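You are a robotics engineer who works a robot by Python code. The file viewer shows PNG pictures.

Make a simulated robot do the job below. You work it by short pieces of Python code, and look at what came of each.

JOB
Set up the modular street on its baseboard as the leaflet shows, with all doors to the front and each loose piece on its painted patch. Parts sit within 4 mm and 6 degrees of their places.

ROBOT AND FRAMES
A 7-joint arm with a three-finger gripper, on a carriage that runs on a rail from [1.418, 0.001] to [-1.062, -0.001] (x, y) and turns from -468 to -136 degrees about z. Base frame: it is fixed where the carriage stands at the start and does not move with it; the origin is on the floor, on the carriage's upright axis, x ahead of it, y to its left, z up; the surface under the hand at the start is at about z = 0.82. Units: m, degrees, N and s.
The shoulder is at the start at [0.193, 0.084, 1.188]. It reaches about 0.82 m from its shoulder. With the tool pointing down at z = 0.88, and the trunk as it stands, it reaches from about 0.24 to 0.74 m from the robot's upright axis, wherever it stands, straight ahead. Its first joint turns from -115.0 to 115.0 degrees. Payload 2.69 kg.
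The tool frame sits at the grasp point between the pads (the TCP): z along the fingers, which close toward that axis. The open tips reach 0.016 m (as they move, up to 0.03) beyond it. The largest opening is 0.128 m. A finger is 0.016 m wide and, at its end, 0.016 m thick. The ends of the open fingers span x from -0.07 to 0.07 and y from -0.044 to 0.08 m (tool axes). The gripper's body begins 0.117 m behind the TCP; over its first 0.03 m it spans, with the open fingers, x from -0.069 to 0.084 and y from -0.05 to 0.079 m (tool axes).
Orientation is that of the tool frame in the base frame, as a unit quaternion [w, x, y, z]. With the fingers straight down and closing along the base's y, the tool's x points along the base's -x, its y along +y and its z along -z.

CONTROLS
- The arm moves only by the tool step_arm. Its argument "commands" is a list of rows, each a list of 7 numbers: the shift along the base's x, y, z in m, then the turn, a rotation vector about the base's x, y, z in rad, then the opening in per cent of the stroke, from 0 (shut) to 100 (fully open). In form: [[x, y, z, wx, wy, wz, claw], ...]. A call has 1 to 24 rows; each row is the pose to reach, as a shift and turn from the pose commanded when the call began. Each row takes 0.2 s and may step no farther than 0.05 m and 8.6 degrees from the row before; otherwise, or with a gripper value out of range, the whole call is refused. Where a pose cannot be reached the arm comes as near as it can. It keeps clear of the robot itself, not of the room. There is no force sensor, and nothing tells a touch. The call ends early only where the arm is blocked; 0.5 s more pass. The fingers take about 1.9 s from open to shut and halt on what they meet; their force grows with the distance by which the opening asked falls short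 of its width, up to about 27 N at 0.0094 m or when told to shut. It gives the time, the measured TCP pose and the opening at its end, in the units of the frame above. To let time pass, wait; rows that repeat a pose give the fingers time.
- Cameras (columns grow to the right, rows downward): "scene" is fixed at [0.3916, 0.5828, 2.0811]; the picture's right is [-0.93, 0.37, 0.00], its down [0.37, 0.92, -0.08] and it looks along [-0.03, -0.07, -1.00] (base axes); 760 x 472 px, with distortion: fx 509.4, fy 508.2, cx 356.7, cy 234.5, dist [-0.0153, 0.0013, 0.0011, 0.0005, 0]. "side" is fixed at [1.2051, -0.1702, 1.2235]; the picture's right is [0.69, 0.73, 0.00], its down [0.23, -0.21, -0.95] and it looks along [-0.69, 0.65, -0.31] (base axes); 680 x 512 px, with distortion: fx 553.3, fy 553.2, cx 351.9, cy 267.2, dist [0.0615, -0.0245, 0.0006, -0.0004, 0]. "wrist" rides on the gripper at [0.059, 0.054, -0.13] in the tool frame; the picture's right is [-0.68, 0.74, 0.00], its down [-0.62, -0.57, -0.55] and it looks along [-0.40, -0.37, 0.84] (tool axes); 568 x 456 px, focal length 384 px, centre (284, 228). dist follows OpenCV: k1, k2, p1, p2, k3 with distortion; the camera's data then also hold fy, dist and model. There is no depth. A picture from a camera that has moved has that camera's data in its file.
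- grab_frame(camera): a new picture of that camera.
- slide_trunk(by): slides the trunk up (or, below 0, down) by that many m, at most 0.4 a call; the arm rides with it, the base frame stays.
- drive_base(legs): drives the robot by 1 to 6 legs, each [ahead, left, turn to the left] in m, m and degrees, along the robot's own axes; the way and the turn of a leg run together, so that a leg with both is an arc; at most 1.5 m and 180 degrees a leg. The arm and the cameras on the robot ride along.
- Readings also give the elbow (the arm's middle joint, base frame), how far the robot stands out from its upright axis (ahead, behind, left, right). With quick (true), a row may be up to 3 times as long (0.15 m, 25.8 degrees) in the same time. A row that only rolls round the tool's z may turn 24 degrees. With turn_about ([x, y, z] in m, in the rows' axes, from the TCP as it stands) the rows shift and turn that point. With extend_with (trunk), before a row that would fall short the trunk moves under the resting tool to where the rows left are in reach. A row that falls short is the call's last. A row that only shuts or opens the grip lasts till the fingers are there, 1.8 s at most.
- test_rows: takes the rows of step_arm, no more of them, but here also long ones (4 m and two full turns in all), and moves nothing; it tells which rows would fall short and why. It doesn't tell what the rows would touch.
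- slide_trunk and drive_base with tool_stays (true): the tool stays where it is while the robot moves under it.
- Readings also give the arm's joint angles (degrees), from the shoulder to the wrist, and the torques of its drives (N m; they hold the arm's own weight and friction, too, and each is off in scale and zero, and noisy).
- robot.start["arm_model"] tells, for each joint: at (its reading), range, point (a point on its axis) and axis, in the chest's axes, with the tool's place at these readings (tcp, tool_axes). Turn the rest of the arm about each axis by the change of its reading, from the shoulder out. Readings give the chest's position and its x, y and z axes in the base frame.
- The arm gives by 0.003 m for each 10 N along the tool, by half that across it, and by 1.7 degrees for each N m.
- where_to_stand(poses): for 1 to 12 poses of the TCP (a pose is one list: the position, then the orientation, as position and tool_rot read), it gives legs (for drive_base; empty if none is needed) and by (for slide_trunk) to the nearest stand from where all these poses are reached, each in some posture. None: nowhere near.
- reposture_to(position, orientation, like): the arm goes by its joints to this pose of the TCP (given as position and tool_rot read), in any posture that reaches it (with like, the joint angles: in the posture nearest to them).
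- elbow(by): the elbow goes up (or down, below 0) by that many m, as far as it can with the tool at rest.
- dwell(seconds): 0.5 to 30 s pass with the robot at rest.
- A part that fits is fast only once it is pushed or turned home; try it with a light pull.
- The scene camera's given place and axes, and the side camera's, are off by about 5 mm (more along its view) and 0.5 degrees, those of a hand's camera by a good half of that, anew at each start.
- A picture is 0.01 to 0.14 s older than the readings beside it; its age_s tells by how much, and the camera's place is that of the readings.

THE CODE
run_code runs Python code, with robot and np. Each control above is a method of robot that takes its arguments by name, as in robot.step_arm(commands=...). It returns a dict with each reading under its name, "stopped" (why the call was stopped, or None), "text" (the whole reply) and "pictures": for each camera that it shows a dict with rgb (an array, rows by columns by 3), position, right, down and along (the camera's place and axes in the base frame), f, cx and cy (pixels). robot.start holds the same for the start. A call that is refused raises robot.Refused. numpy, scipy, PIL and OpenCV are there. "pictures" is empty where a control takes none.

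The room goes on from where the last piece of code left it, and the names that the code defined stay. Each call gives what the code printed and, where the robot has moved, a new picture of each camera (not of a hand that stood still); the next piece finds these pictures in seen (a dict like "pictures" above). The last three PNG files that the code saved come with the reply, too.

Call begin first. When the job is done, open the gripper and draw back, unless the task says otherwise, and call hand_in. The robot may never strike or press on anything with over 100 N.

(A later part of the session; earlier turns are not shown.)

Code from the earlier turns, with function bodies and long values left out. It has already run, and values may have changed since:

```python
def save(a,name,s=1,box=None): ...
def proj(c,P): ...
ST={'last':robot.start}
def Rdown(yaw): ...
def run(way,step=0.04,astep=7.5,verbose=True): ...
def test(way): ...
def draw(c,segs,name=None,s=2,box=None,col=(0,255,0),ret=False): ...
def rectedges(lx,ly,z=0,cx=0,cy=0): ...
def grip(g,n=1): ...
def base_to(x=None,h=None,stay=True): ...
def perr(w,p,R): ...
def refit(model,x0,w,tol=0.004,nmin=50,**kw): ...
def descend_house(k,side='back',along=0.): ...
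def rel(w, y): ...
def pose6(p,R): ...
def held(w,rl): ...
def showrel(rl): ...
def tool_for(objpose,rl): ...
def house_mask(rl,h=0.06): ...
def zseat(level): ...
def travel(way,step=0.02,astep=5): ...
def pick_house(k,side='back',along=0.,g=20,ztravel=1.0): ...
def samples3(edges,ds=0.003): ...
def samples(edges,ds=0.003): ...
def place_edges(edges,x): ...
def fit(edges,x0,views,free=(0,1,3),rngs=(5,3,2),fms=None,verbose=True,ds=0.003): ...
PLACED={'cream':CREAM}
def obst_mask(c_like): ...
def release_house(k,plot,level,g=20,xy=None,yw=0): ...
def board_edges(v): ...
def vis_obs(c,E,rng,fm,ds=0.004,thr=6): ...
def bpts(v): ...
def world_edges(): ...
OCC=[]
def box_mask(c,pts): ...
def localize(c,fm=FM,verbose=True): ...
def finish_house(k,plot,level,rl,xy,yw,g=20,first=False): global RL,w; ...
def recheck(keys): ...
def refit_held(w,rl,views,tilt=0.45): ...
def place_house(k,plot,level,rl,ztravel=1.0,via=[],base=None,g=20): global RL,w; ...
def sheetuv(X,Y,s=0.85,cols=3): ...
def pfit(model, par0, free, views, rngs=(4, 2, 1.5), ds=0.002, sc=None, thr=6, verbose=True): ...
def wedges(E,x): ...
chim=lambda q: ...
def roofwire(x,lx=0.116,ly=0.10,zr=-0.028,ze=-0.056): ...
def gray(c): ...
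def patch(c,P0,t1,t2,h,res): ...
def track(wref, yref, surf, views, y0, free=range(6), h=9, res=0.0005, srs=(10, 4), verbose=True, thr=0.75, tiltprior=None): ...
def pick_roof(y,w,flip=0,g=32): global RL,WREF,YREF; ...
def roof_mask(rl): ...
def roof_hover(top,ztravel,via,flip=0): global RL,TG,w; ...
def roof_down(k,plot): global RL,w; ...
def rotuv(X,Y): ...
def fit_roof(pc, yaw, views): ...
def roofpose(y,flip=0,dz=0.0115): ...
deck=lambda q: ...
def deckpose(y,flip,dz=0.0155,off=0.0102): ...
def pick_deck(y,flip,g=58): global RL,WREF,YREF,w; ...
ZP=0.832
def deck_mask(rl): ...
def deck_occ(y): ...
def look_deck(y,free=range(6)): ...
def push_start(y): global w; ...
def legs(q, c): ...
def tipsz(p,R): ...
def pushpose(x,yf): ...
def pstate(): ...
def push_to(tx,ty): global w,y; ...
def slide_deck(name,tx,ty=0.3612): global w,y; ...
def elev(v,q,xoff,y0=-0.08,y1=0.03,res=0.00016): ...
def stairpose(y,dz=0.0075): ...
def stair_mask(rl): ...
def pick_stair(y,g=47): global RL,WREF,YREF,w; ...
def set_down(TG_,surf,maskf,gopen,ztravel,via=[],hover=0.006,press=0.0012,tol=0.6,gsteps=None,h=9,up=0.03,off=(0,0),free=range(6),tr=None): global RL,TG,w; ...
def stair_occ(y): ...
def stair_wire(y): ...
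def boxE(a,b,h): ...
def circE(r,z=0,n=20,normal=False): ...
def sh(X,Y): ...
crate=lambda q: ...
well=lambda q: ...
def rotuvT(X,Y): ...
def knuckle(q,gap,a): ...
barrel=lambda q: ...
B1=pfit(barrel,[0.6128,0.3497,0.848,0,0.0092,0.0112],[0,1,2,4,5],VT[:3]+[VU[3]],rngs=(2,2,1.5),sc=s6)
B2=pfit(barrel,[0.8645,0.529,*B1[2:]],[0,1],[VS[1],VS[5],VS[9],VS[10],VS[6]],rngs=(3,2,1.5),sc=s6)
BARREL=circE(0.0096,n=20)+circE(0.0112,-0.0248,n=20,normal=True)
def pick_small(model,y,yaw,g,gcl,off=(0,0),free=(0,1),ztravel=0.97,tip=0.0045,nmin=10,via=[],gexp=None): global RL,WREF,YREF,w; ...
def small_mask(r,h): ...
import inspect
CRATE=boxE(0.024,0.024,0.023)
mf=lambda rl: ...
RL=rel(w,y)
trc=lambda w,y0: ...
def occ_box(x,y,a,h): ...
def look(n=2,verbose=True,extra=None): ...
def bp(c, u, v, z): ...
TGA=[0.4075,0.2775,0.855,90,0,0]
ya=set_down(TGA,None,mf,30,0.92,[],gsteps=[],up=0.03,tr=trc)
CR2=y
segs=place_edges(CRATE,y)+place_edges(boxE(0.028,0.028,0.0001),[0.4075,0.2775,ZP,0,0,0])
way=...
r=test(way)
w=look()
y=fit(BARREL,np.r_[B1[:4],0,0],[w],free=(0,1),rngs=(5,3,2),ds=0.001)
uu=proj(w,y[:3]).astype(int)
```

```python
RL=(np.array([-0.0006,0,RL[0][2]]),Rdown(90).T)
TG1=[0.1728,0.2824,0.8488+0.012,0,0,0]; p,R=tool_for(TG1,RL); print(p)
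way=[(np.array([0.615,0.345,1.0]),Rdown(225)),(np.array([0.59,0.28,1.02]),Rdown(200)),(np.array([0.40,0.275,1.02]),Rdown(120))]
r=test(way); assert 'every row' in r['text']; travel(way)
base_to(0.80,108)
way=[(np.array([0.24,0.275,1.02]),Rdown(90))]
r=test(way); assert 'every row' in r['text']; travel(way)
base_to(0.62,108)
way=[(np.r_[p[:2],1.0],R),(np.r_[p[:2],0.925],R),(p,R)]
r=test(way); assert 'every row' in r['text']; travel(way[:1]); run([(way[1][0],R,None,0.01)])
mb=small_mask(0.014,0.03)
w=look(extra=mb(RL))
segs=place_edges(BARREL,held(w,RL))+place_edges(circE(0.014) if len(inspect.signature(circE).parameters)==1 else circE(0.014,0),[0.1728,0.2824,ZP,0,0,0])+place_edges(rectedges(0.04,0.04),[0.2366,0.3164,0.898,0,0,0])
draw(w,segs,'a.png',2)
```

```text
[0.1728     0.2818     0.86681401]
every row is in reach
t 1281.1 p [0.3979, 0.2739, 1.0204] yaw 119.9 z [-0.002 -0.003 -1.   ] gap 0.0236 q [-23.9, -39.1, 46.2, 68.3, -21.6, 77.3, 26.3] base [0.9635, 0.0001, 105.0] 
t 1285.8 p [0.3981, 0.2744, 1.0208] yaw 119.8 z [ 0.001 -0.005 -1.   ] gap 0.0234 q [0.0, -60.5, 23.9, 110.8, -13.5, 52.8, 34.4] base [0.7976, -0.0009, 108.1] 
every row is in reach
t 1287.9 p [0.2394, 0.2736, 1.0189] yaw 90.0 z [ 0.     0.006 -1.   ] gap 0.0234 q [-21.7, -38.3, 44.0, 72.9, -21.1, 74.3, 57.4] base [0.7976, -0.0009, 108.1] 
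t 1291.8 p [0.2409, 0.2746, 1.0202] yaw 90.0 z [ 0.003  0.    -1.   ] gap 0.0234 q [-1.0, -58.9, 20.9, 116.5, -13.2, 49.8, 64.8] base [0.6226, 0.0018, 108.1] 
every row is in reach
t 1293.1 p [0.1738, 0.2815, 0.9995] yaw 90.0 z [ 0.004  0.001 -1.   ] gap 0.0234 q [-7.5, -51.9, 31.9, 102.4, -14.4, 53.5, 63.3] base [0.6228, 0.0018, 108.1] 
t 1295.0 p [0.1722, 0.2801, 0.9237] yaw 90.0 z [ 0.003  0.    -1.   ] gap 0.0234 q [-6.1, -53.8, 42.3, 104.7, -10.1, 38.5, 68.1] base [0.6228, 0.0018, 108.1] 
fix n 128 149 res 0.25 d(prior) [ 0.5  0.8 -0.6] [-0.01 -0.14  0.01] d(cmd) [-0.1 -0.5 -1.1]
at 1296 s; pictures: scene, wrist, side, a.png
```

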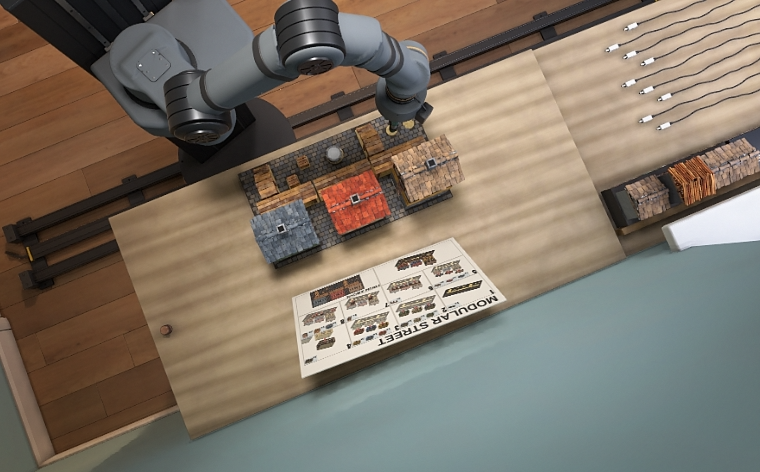

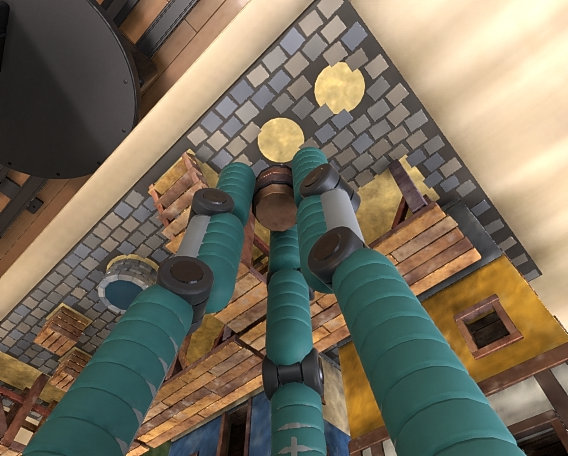

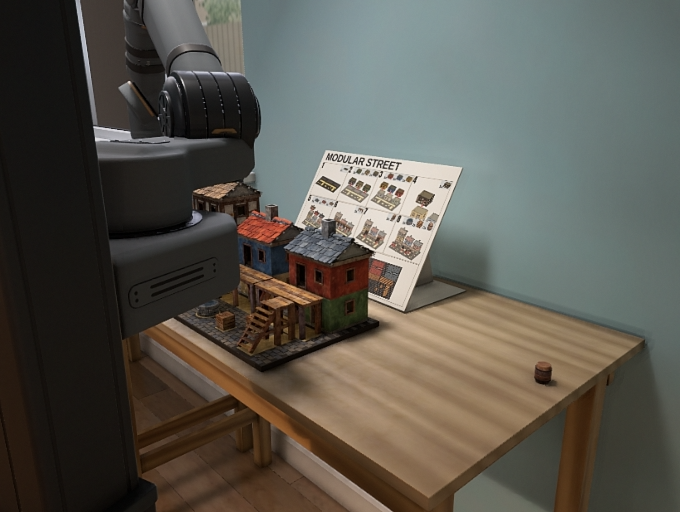

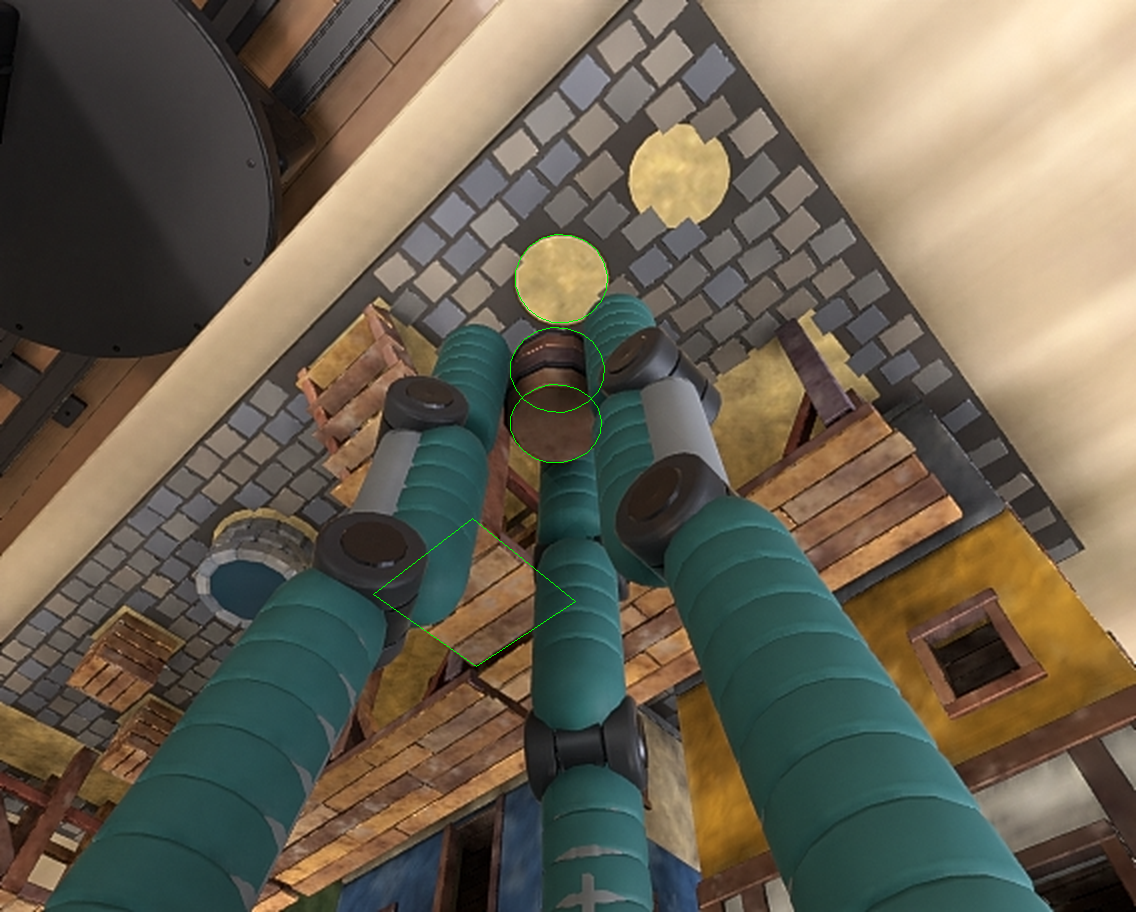

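```python
yb1=set_down(TG1,None,mb,28,0.925,[],gsteps=[22],up=0.035,tr=lambda w,y0:y0)
run([(ST['p']+[0,0,0.02],None,None,0.008)])
w=look(extra=box_mask(w,occ_box(0.1728,0.2824,0.028,0.03))); y=fit(BARREL,np.r_[yb1[:2],0.8608,0,0,0],[w],free=(0,1),ds=0.001,rngs=(3,2)); BR1=y
segs=place_edges(BARREL,y)+place_edges(circE(0.014) if len(inspect.signature(circE).parameters)==1 else circE(0.014,0),[0.1728,0.2824,ZP,0,0,0])
uu=proj(w,y[:3]).astype(int); draw(w,segs,'a.png',5,(uu[0]-80,uu[1]-70,uu[0]+80,uu[1]+70))
PLACED['barrel1']=BR1; OCC.append(occ_box(BR1[0],BR1[1],0.026,0.03))
```

```text
t 1295.8 p [0.1723, 0.2801, 0.9241] yaw 90.0 z [ 0.003  0.    -1.   ] gap 0.0234 q [-6.1, -53.8, 42.3, 104.7, -10.1, 38.5, 68.1] base [0.6228, 0.0018, 108.1] 
fix n 100 129 res 0.39 d(prior) [ 0.2  0.8 -1. ] [ 0.01 -0.15  0.01] d(cmd) [ 0.3  0.5 -1.9]
rel [-0.6  0.   6. ] [-90.   0.   0.]
 hover 210 (array([ 0.3, -0.4,  1.3]), array([0.1 , 0.19, 0.  ]))
seat 0.8608
t 1306.7 p [0.1713, 0.2813, 0.9203] yaw 90.0 z [-0.003  0.003 -1.   ] gap 0.0362 q [-6.1, -53.7, 42.6, 105.3, -9.8, 36.9, 68.6] base [0.6228, 0.0018, 108.1] 
fix n 113 147 res 0.26 d(prior) [ 0.7  0.8 -0.2] [ 0.06 -0.1  -0.04] d(cmd) [-0.   0.6 -1.9]
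fit [0.1721 0.282  0.8608] [0. 0. 0.] n [84] res 0.58
at 1307 s; pictures: scene, wrist, side, a.png
```

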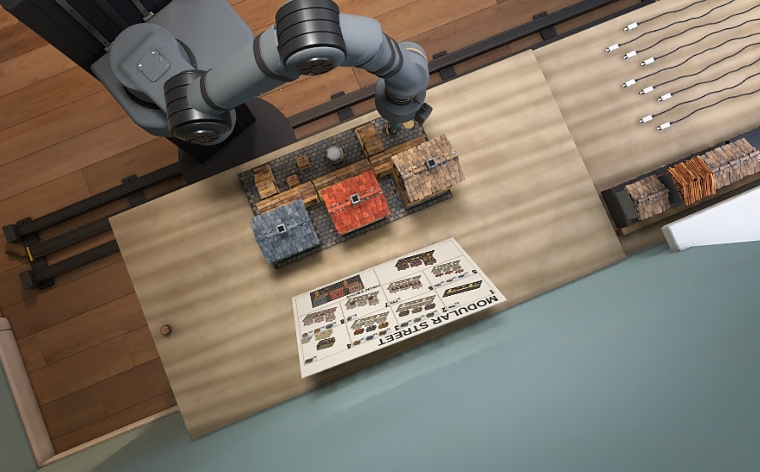

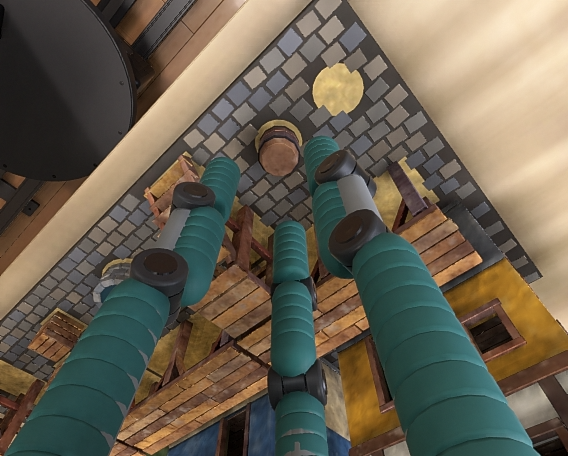

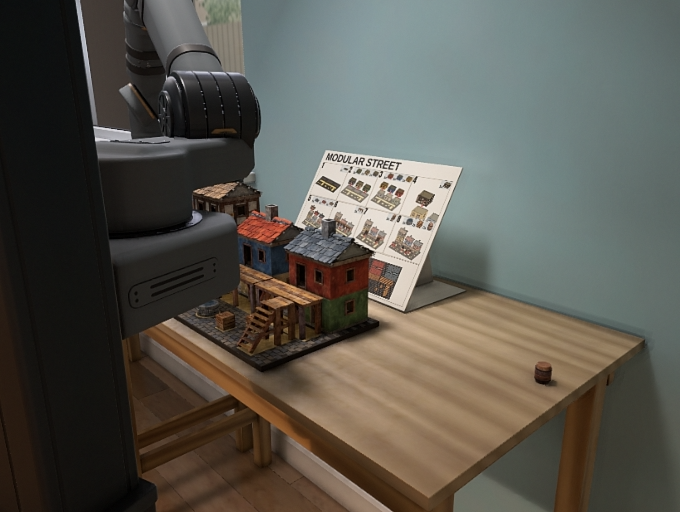

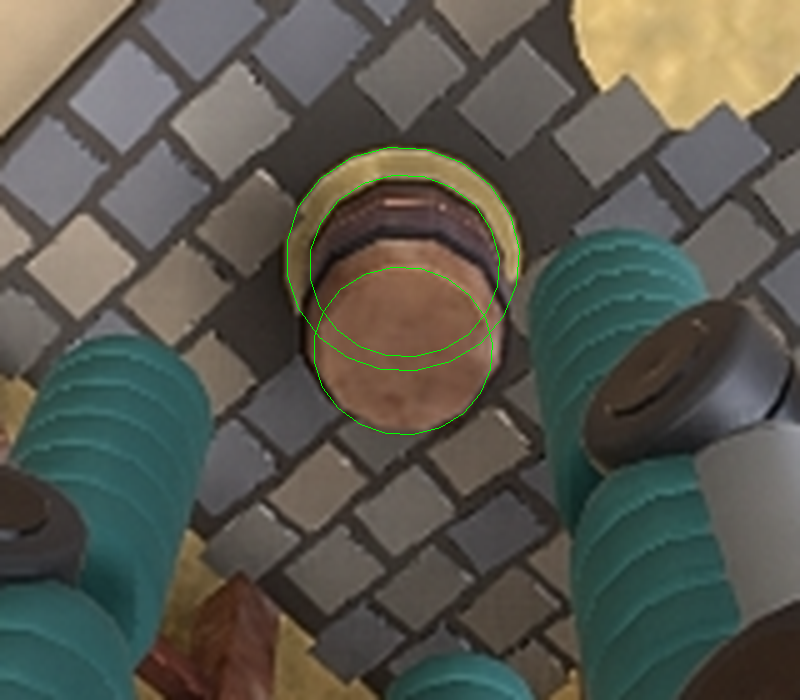

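```python
way=[(np.array([0.172,0.28,1.02]),Rdown(90),34),(np.array([0.24,0.275,1.02]),Rdown(90),34)]
r=test(way); assert 'every row' in r['text']; travel(way)
base_to(0.80,108)
way=[(np.array([0.40,0.275,1.03]),Rdown(120),34),(np.array([0.42,0.28,1.11]),Rdown(130),34)]
r=test(way); assert 'every row' in r['text']; travel(way)
base_to(0.93,103)
way=[(np.array([0.52,0.33,1.11]),Rdown(135),34),(np.array([0.68,0.47,1.11]),Rdown(135),34),(np.array([0.8638,0.53,1.05]),Rdown(135),34),(np.array([0.8638,0.53,0.97]),Rdown(135),34),(np.array([0.8638,0.53,0.854]),Rdown(135),34)]
r=test(way); assert 'every row' in r['text']; travel(way[:4]); run([(np.array([0.8638,0.53,0.92]),Rdown(135),34,0.01)])
NOFIX=True
w=look(); y=fit(BARREL,np.r_[B2[:4],0,0],[w],free=(0,1),rngs=(8,5,3,2),ds=0.001)
uu=proj(w,y[:3]).astype(int); draw(w,place_edges(BARREL,y),'a.png',5,(uu[0]-80,uu[1]-70,uu[0]+80,uu[1]+70))
```

```text
every row is in reach
t 1309.4 p [0.2399, 0.2732, 1.0184] yaw 90.1 z [-0.001  0.001 -1.   ] gap 0.0426 q [-2.5, -57.0, 20.5, 117.7, -12.9, 48.5, 64.8] base [0.6228, 0.0018, 108.1] 
t 1313.6 p [0.2377, 0.2737, 1.017] yaw 90.2 z [ 0.003  0.003 -1.   ] gap 0.0426 q [-23.7, -35.6, 43.9, 73.6, -20.7, 73.7, 56.7] base [0.7955, -0.0009, 107.8] 
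every row is in reach
t 1317.0 p [0.4205, 0.2801, 1.1094] yaw 130.2 z [ 0. -0. -1.] gap 0.0426 q [-3.8, -53.8, 10.4, 107.5, -20.4, 73.0, 15.3] base [0.7956, -0.0009, 107.8] 
t 1321.3 p [0.4184, 0.2796, 1.1115] yaw 130.2 z [ 0.002 -0.001 -1.   ] gap 0.0426 q [-23.2, -40.3, 31.9, 73.3, -26.2, 89.1, 10.5] base [0.9326, 0.0023, 103.5] 
every row is in reach
t 1328.6 p [0.8643, 0.5307, 0.9678] yaw 135.0 z [ 0.002 -0.001 -1.   ] gap 0.0426 q [30.8, -34.8, 30.5, 115.1, -10.6, 40.0, -37.7] base [0.9326, 0.0023, 103.5] 
t 1330.0 p [0.8642, 0.528, 0.9193] yaw 135.0 z [ 0.002 -0.001 -1.   ] gap 0.0426 q [31.2, -35.4, 38.3, 116.7, -7.7, 29.0, -34.5] base [0.9326, 0.0023, 103.5] 
fit [0.8639 0.5301 0.8488] [0. 0. 0.] n [82] res 0.39
at 1331 s; pictures: scene, wrist, side, a.png
```

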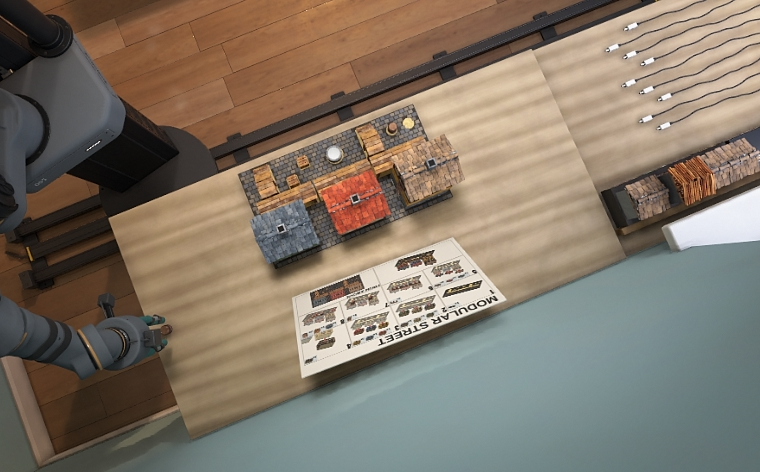

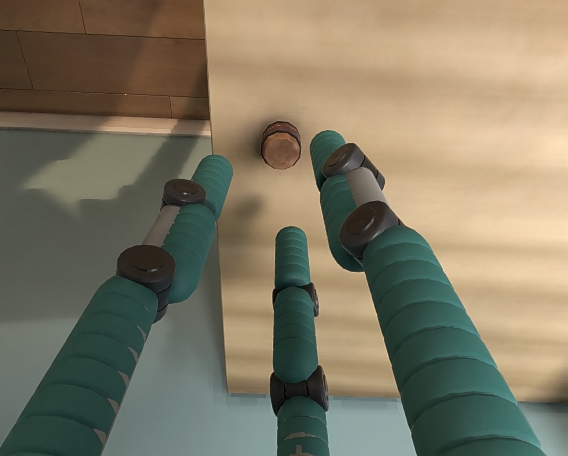

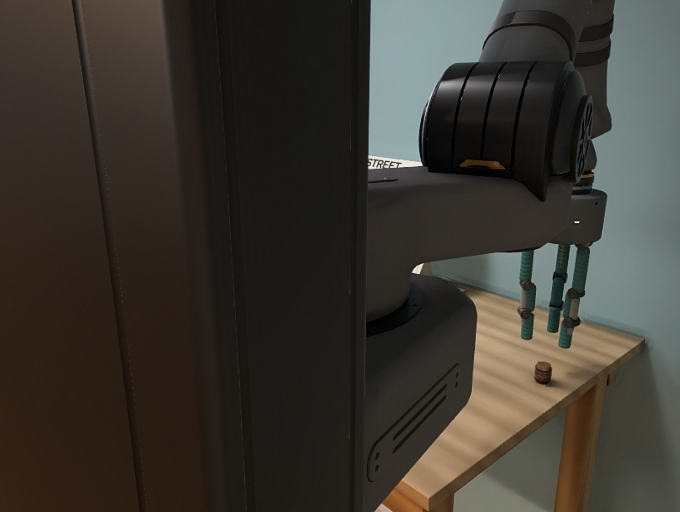

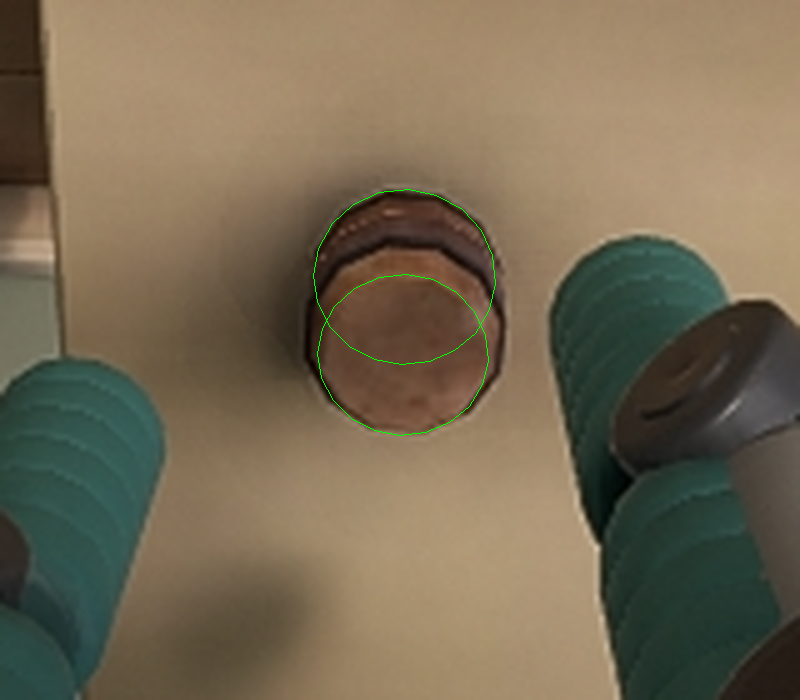

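```python
NOFIX=True
pick_small(BARREL,y,135,34,[25,20,12],free=(0,1),ztravel=0.915,tip=0.004,nmin=8,gexp=0.0235)
NOFIX=False
```

```text
t 1331.1 p [0.864, 0.5307, 0.9142] yaw 135.0 z [ 0.002 -0.001 -1.   ] gap 0.0426 q [31.1, -35.4, 39.2, 116.5, -7.5, 28.2, -34.2] base [0.9325, 0.0023, 103.5] 
fit [0.8637 0.5294 0.8488] [0. 0. 0.] n [53] res 0.33
fit [0.8639 0.5302 0.8488] [0. 0. 0.] n [51] res 0.44
err (array([ 0.2,  0.7, -1.3]), array([ 0.05, -0.05,  0.01]))
fit [0.8642 0.5304 0.8488] [0. 0. 0.] n [54] res 0.50
err (array([ 0.3,  1.2, -0. ]), array([0.1 , 0.31, 0.02]))
fit [0.8644 0.5309 0.8488] [0. 0. 0.] n [44] res 0.44
err (array([ 0.3, -1.2,  0.1]), array([-0.01, -0.16,  0.  ]))
gap 0.0228
fit [0.8647 0.5294 0.8488] [0. 0. 0.] n [24] res 0.31
rel [0.2 0.3 5. ] [-135.      0.      0.16]
fit [0.8645 0.5288 0.8641] [-0.02 -0.01  0.02] n [25] res 0.22
rel [0.3 0.1 5. ] [-135.      0.      0.16]
gap 0.0228
at 1343 s; pictures: scene, wrist, side, a.png
```

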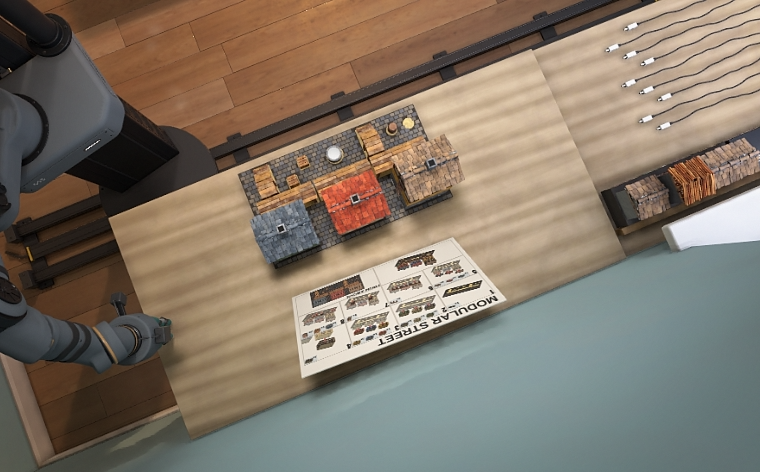

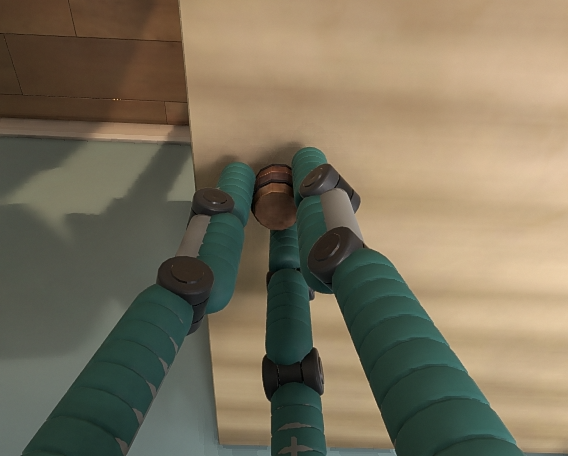

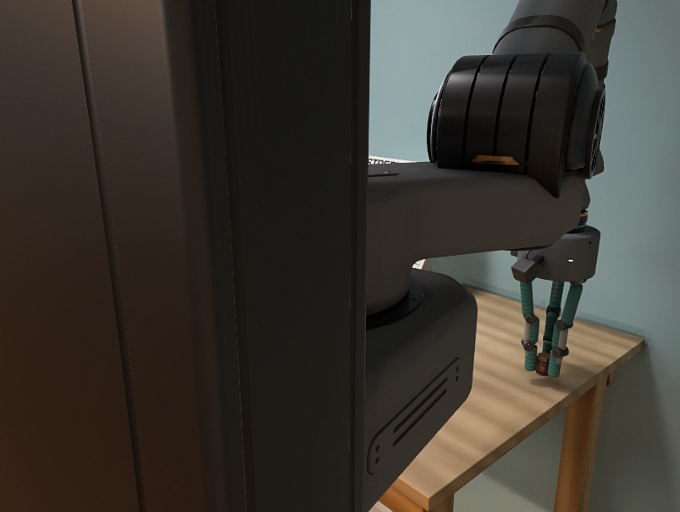

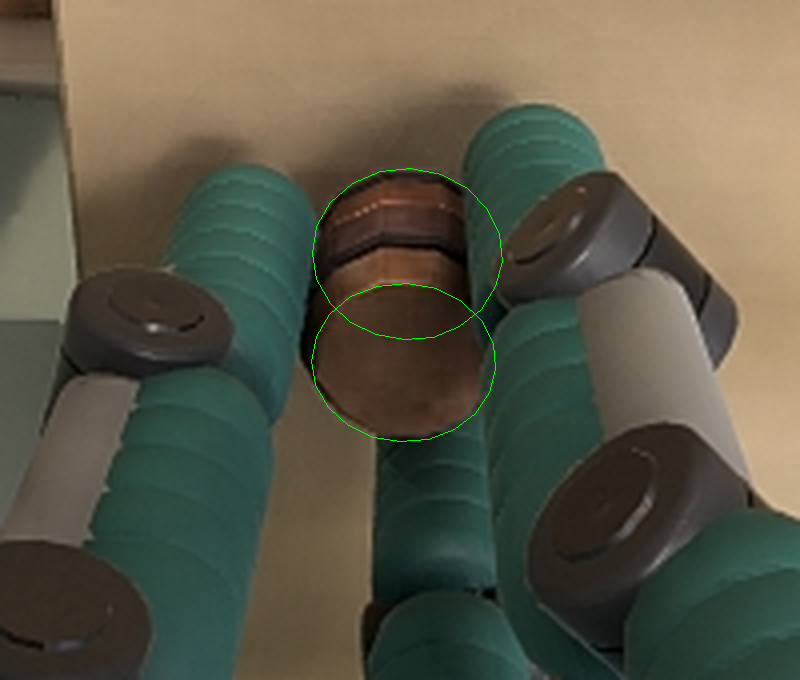

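```python
RL=(np.array([0.0,0,RL[0][2]]),Rdown(90).T)
TG2=[0.1279,0.2823,0.8488+0.012,0,0,0]; p,R=tool_for(TG2,RL); print(p)
way=[(np.array([0.8638,0.53,1.05]),Rdown(135)),(np.array([0.68,0.47,1.11]),Rdown(135)),(np.array([0.52,0.33,1.11]),Rdown(135)),(np.array([0.42,0.28,1.11]),Rdown(130)),(np.array([0.40,0.275,1.03]),Rdown(120))]
r=test(way); assert 'every row' in r['text']; travel(way)
base_to(0.80,108)
way=[(np.array([0.24,0.275,1.02]),Rdown(90))]
r=test(way); assert 'every row' in r['text']; travel(way)
base_to(0.60,108)
way=[(np.r_[p[:2],1.0],R),(np.r_[p[:2],0.925],R),(p,R)]
r=test(way); assert 'every row' in r['text']; travel(way[:1]); run([(way[1][0],R,None,0.01)])
w=look(extra=mb(RL))
cE=circE(0.014) if len(inspect.signature(circE).parameters)==1 else circE(0.014,0)
segs=place_edges(BARREL,held(w,RL))+place_edges(cE,[0.1279,0.2823,ZP,0,0,0])
draw(w,segs,'a.png',2)
```

```text
[0.1279     0.2823     0.86580979]
every row is in reach
t 1353.0 p [0.4026, 0.275, 1.0288] yaw 120.1 z [ 0.005  0.004 -1.   ] gap 0.0228 q [-21.5, -43.7, 40.5, 78.1, -20.4, 72.3, 28.4] base [0.9326, 0.0023, 103.5] 
t 1357.4 p [0.4016, 0.2776, 1.0287] yaw 120.0 z [ 0.002  0.003 -1.   ] gap 0.0228 q [-1.8, -58.2, 22.4, 111.9, -14.3, 53.3, 33.8] base [0.7933, 0.0015, 107.7] 
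every row is in reach
t 1359.6 p [0.24, 0.2753, 1.0189] yaw 90.0 z [ 0.001 -0.004 -1.   ] gap 0.0228 q [-22.8, -36.6, 44.0, 73.5, -20.2, 73.6, 56.5] base [0.7932, 0.0015, 107.7] 
t 1364.0 p [0.2396, 0.273, 1.0188] yaw 90.0 z [ 0.001 -0.004 -1.   ] gap 0.0228 q [-1.2, -57.8, 18.7, 121.0, -11.9, 46.9, 64.2] base [0.6013, -0.001, 107.8] 
every row is in reach
t 1365.7 p [0.1293, 0.2839, 1.001] yaw 90.0 z [ 0.003 -0.003 -1.   ] gap 0.0228 q [-12.1, -46.5, 34.7, 96.9, -14.9, 56.7, 61.2] base [0.6013, -0.001, 107.8] 
t 1367.7 p [0.1273, 0.2832, 0.926] yaw 89.9 z [-0.004 -0.001 -1.   ] gap 0.0228 q [-10.6, -48.7, 44.4, 99.7, -10.6, 41.3, 66.2] base [0.6013, -0.001, 107.8] 
fix n 84 144 res 0.25 d(prior) [-0.1  0.7 -0.1] [-0.11  0.05  0.02] d(cmd) [0.1 1.9 0.7]
at 1368 s; pictures: scene, wrist, side, a.png
```

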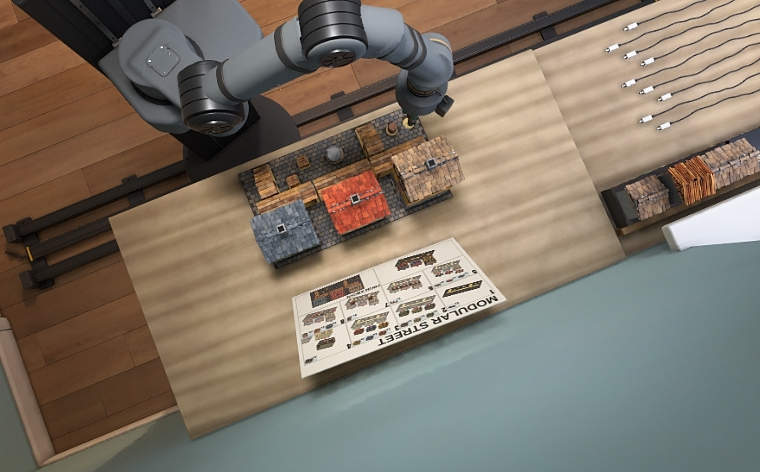

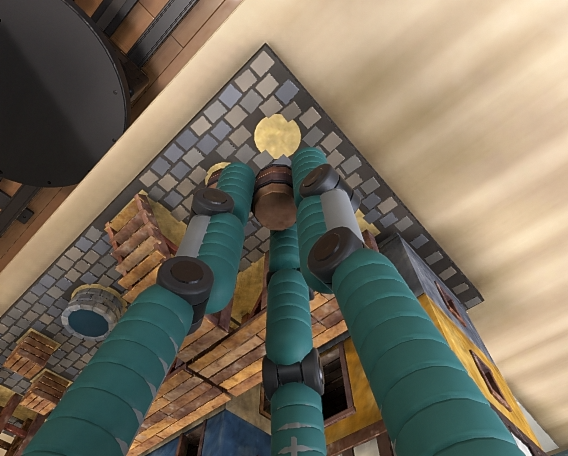

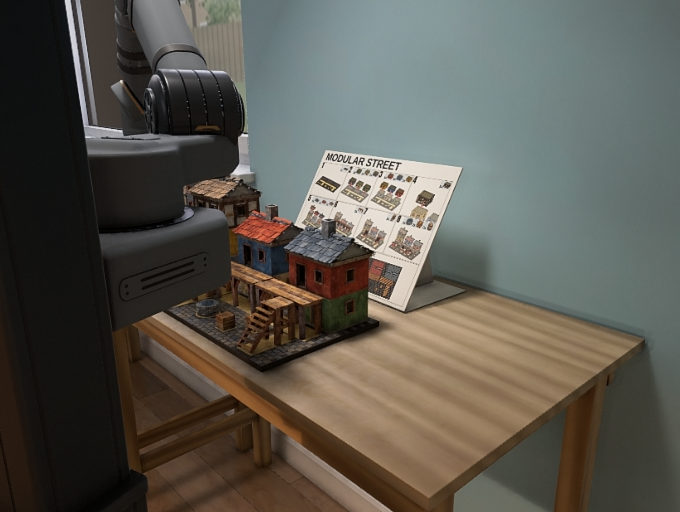

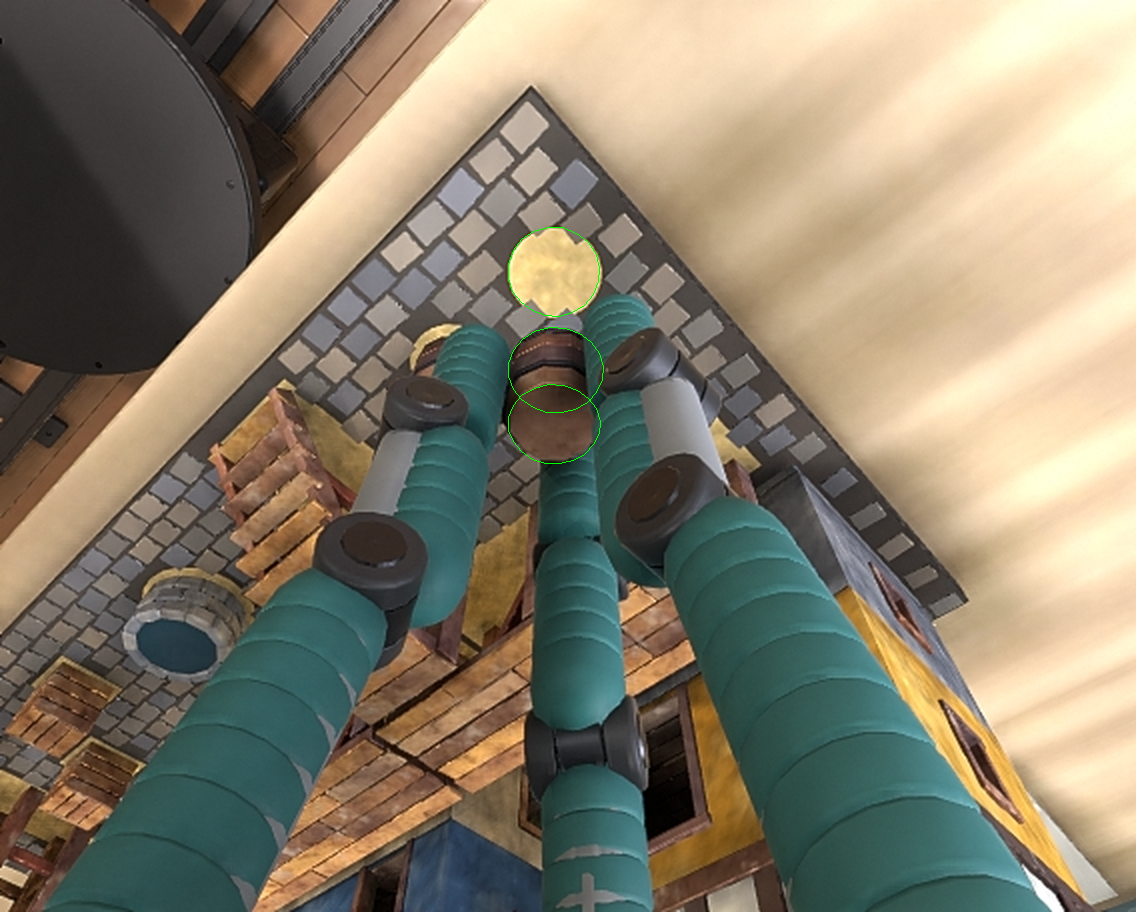

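```python
yb2=set_down(TG2,None,mb,28,0.925,[],gsteps=[22],up=0.035,tr=lambda w,y0:y0)
run([(ST['p']+[0,0,0.02],None,None,0.008)])
w=look(extra=box_mask(w,occ_box(0.1279,0.2823,0.028,0.03))); y=fit(BARREL,np.r_[yb2[:2],0.8608,0,0,0],[w],free=(0,1),ds=0.001,rngs=(3,2)); BR2=y
segs=place_edges(BARREL,y)+place_edges(cE,[0.1279,0.2823,ZP,0,0,0])
uu=proj(w,y[:3]).astype(int); draw(w,segs,'a.png',5,(uu[0]-80,uu[1]-70,uu[0]+80,uu[1]+70))
PLACED['barrel2']=BR2; OCC.append(occ_box(BR2[0],BR2[1],0.026,0.03))
```

```text
t 1368.5 p [0.1271, 0.2832, 0.9259] yaw 89.9 z [-0.004 -0.001 -1.   ] gap 0.0228 q [-10.6, -48.6, 44.5, 99.7, -10.6, 41.4, 66.2] base [0.6013, -0.001, 107.8] 
fix n 48 132 res 0.28 d(prior) [0.5 1.2 0.3] [-0.09  0.04  0.03] d(cmd) [-0.5  2.5 -0. ]
rel [-0.  0.  5.] [-90.   0.   0.]
 hover 164 (array([0.5, 0.8, 0.1]), array([ 0.2 ,  0.08, -0.  ]))
 hover 167 (array([ 0.3, -0.1,  0.1]), array([-0.4 , -0.23, -0.02]))
 hover 162 (array([ 0.3, -0.4,  0.2]), array([ 0.27,  0.03, -0.02]))
seat 0.8608
t 1382.1 p [0.1284, 0.2811, 0.9189] yaw 90.0 z [-0.001  0.007 -1.   ] gap 0.0358 q [-11.2, -48.6, 45.2, 100.3, -11.0, 40.0, 67.8] base [0.6013, -0.001, 107.8] 
fix n 61 142 res 0.37 d(prior) [0.5 0.6 0.5] [-0.13  0.06  0.01] d(cmd) [0.5 2.1 0.4]
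fit [0.1268 0.2817 0.8608] [0. 0. 0.] n [83] res 0.50
at 1383 s; pictures: scene, wrist, side, a.png
```

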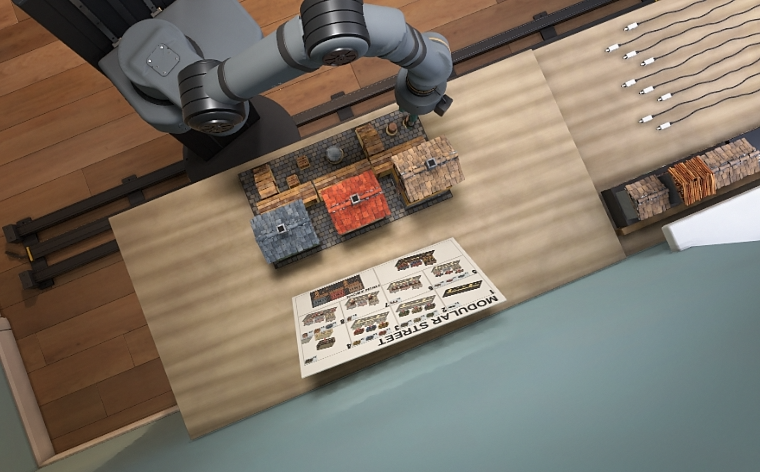

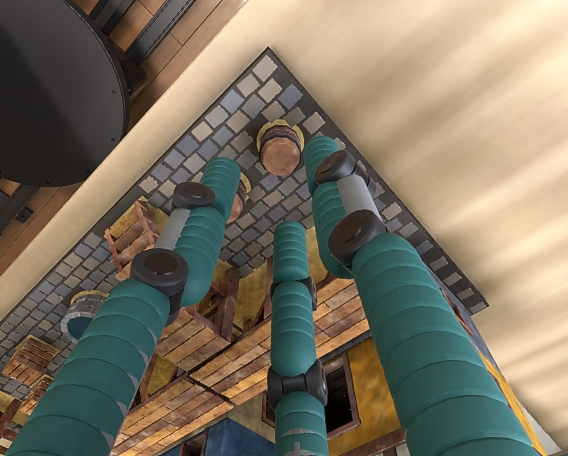

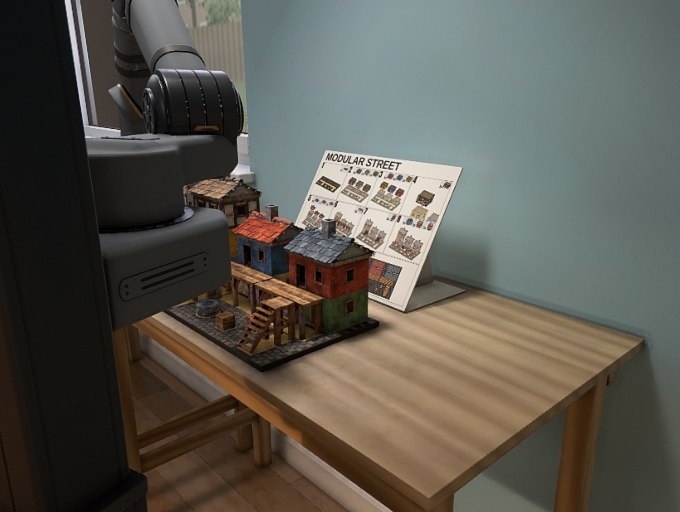

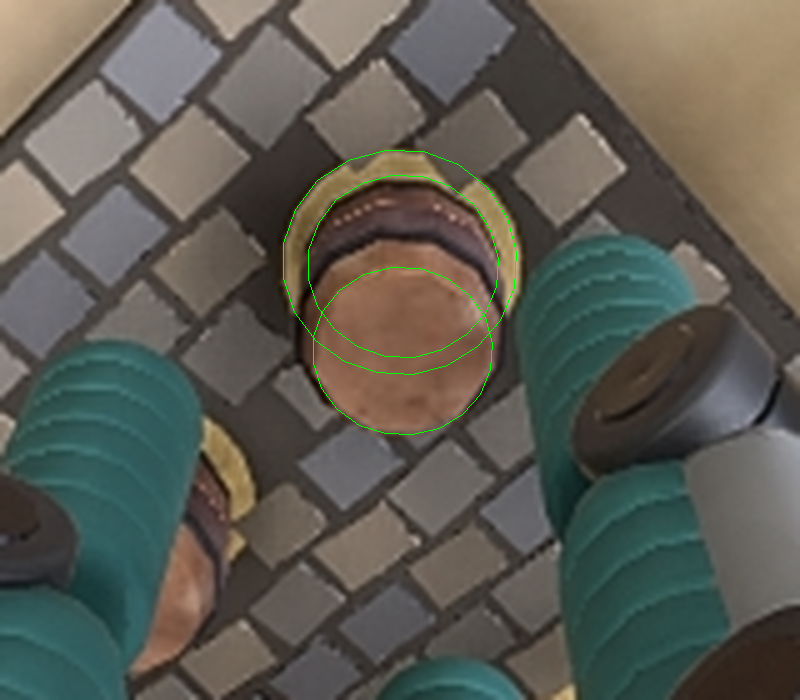

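```python
way=[(np.array([0.128,0.275,1.02]),Rdown(90),28),(np.array([0.19,0.27,1.04]),Rdown(135),28)]
r=test(way); assert 'every row' in r['text']; travel(way); grip(100,2)
VF=[look()]
base_to(0.76,108)
way=[(np.array([0.335,0.27,1.04]),Rdown(135),100)]; r=test(way); assert 'every row' in r['text']; travel(way); VF.append(look())
base_to(0.90,105)
way=[(np.array([0.48,0.27,1.04]),Rdown(135),100)]; r=test(way); assert 'every row' in r['text']; travel(way); VF.append(look())
for k,v in PLACED.items(): print(k,np.round(v[:4],4))
for c,n in zip(VF,'abc'): save(c['rgb'],n+'.png',2)
```

```text
every row is in reach
t 1386.2 p [0.19, 0.2709, 1.0407] yaw 135.0 z [-0.003 -0.003 -1.   ] gap 0.0358 q [-6.1, -54.1, 21.9, 109.4, -14.9, 56.7, 17.8] base [0.6013, -0.001, 107.8] 
fix n 172 133 res 0.28 d(prior) [-1.1  0.7 -0.8] [-0.   -0.07 -0.02] d(cmd) [-0.8  1.6  0.1]
t 1392.5 p [0.1898, 0.271, 1.0411] yaw 134.8 z [-0.003 -0.003 -1.   ] gap 0.127 q [-26.2, -33.2, 44.4, 67.5, -22.8, 80.4, 9.3] base [0.7571, -0.001, 107.6] 
every row is in reach
t 1394.6 p [0.3362, 0.2715, 1.0398] yaw 134.8 z [-0.006 -0.004 -1.   ] gap 0.127 q [-8.1, -52.1, 23.2, 107.6, -15.1, 57.1, 17.7] base [0.7572, -0.0009, 107.6] 
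fix n 162 131 res 0.28 d(prior) [-0.1  0.2  0.2] [-0.02  0.1   0.04] d(cmd) [ 0.7  1.4 -1. ]
t 1399.2 p [0.3355, 0.2693, 1.038] yaw 135.0 z [ 0.002  0.004 -1.   ] gap 0.127 q [-29.0, -33.4, 44.7, 67.3, -23.2, 80.4, 9.8] base [0.904, -0.0004, 105.0] 
every row is in reach
t 1401.4 p [0.4786, 0.2686, 1.0401] yaw 135.0 z [-0.     0.004 -1.   ] gap 0.127 q [-11.1, -52.2, 23.6, 106.4, -15.9, 58.4, 18.0] base [0.9039, -0.0004, 105.0] 
fix n 110 129 res 0.23 d(prior) [-0.7  0.4  0.3] [-0.01  0.02  0.06] d(cmd) [-1.4 -0.4  0.3]
cream [ 0.3327  0.4338  0.8956 -0.1176]
green [ 0.4976  0.4341  0.8957 -0.5871]
grey [0.1668 0.434  0.8957 0.0674]
yellow [0.1664 0.4328 0.9537 0.    ]
blue [0.3328 0.4335 0.9537 0.    ]
red [ 0.4982  0.4337  0.9537 -0.55  ]
timber [0.1675 0.4348 1.0117 0.05  ]
roof_red [ 0.3329  0.4331  1.0152 -0.406 ]
roof_brown [0.1676 0.4335 1.072  0.3197]
roof_slate [ 0.4992  0.4338  1.0144 -0.298 ]
walk_mid [   0.3321    0.3615    0.8976 -179.8838]
walk_left [0.1906 0.3608 0.8978 0.1176]
walk_right [0.4749 0.3602 0.8985 0.175 ]
stair_left [ 0.2366  0.3164  0.898  -0.7087]
stair_right [0.5078 0.3157 0.898  1.1812]
well [ 0.3284  0.2872  0.8521 -0.329 ]
crate1 [  0.4459   0.3126   0.855  -89.0582]
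crate2 [ 0.4071  0.2775  0.855  90.4585]
barrel1 [0.1721 0.282  0.8608 0.    ]
barrel2 [0.1268 0.2817 0.8608 0.    ]
at 1402 s; pictures: scene, wrist, side, a.png, b.png, c.png
```

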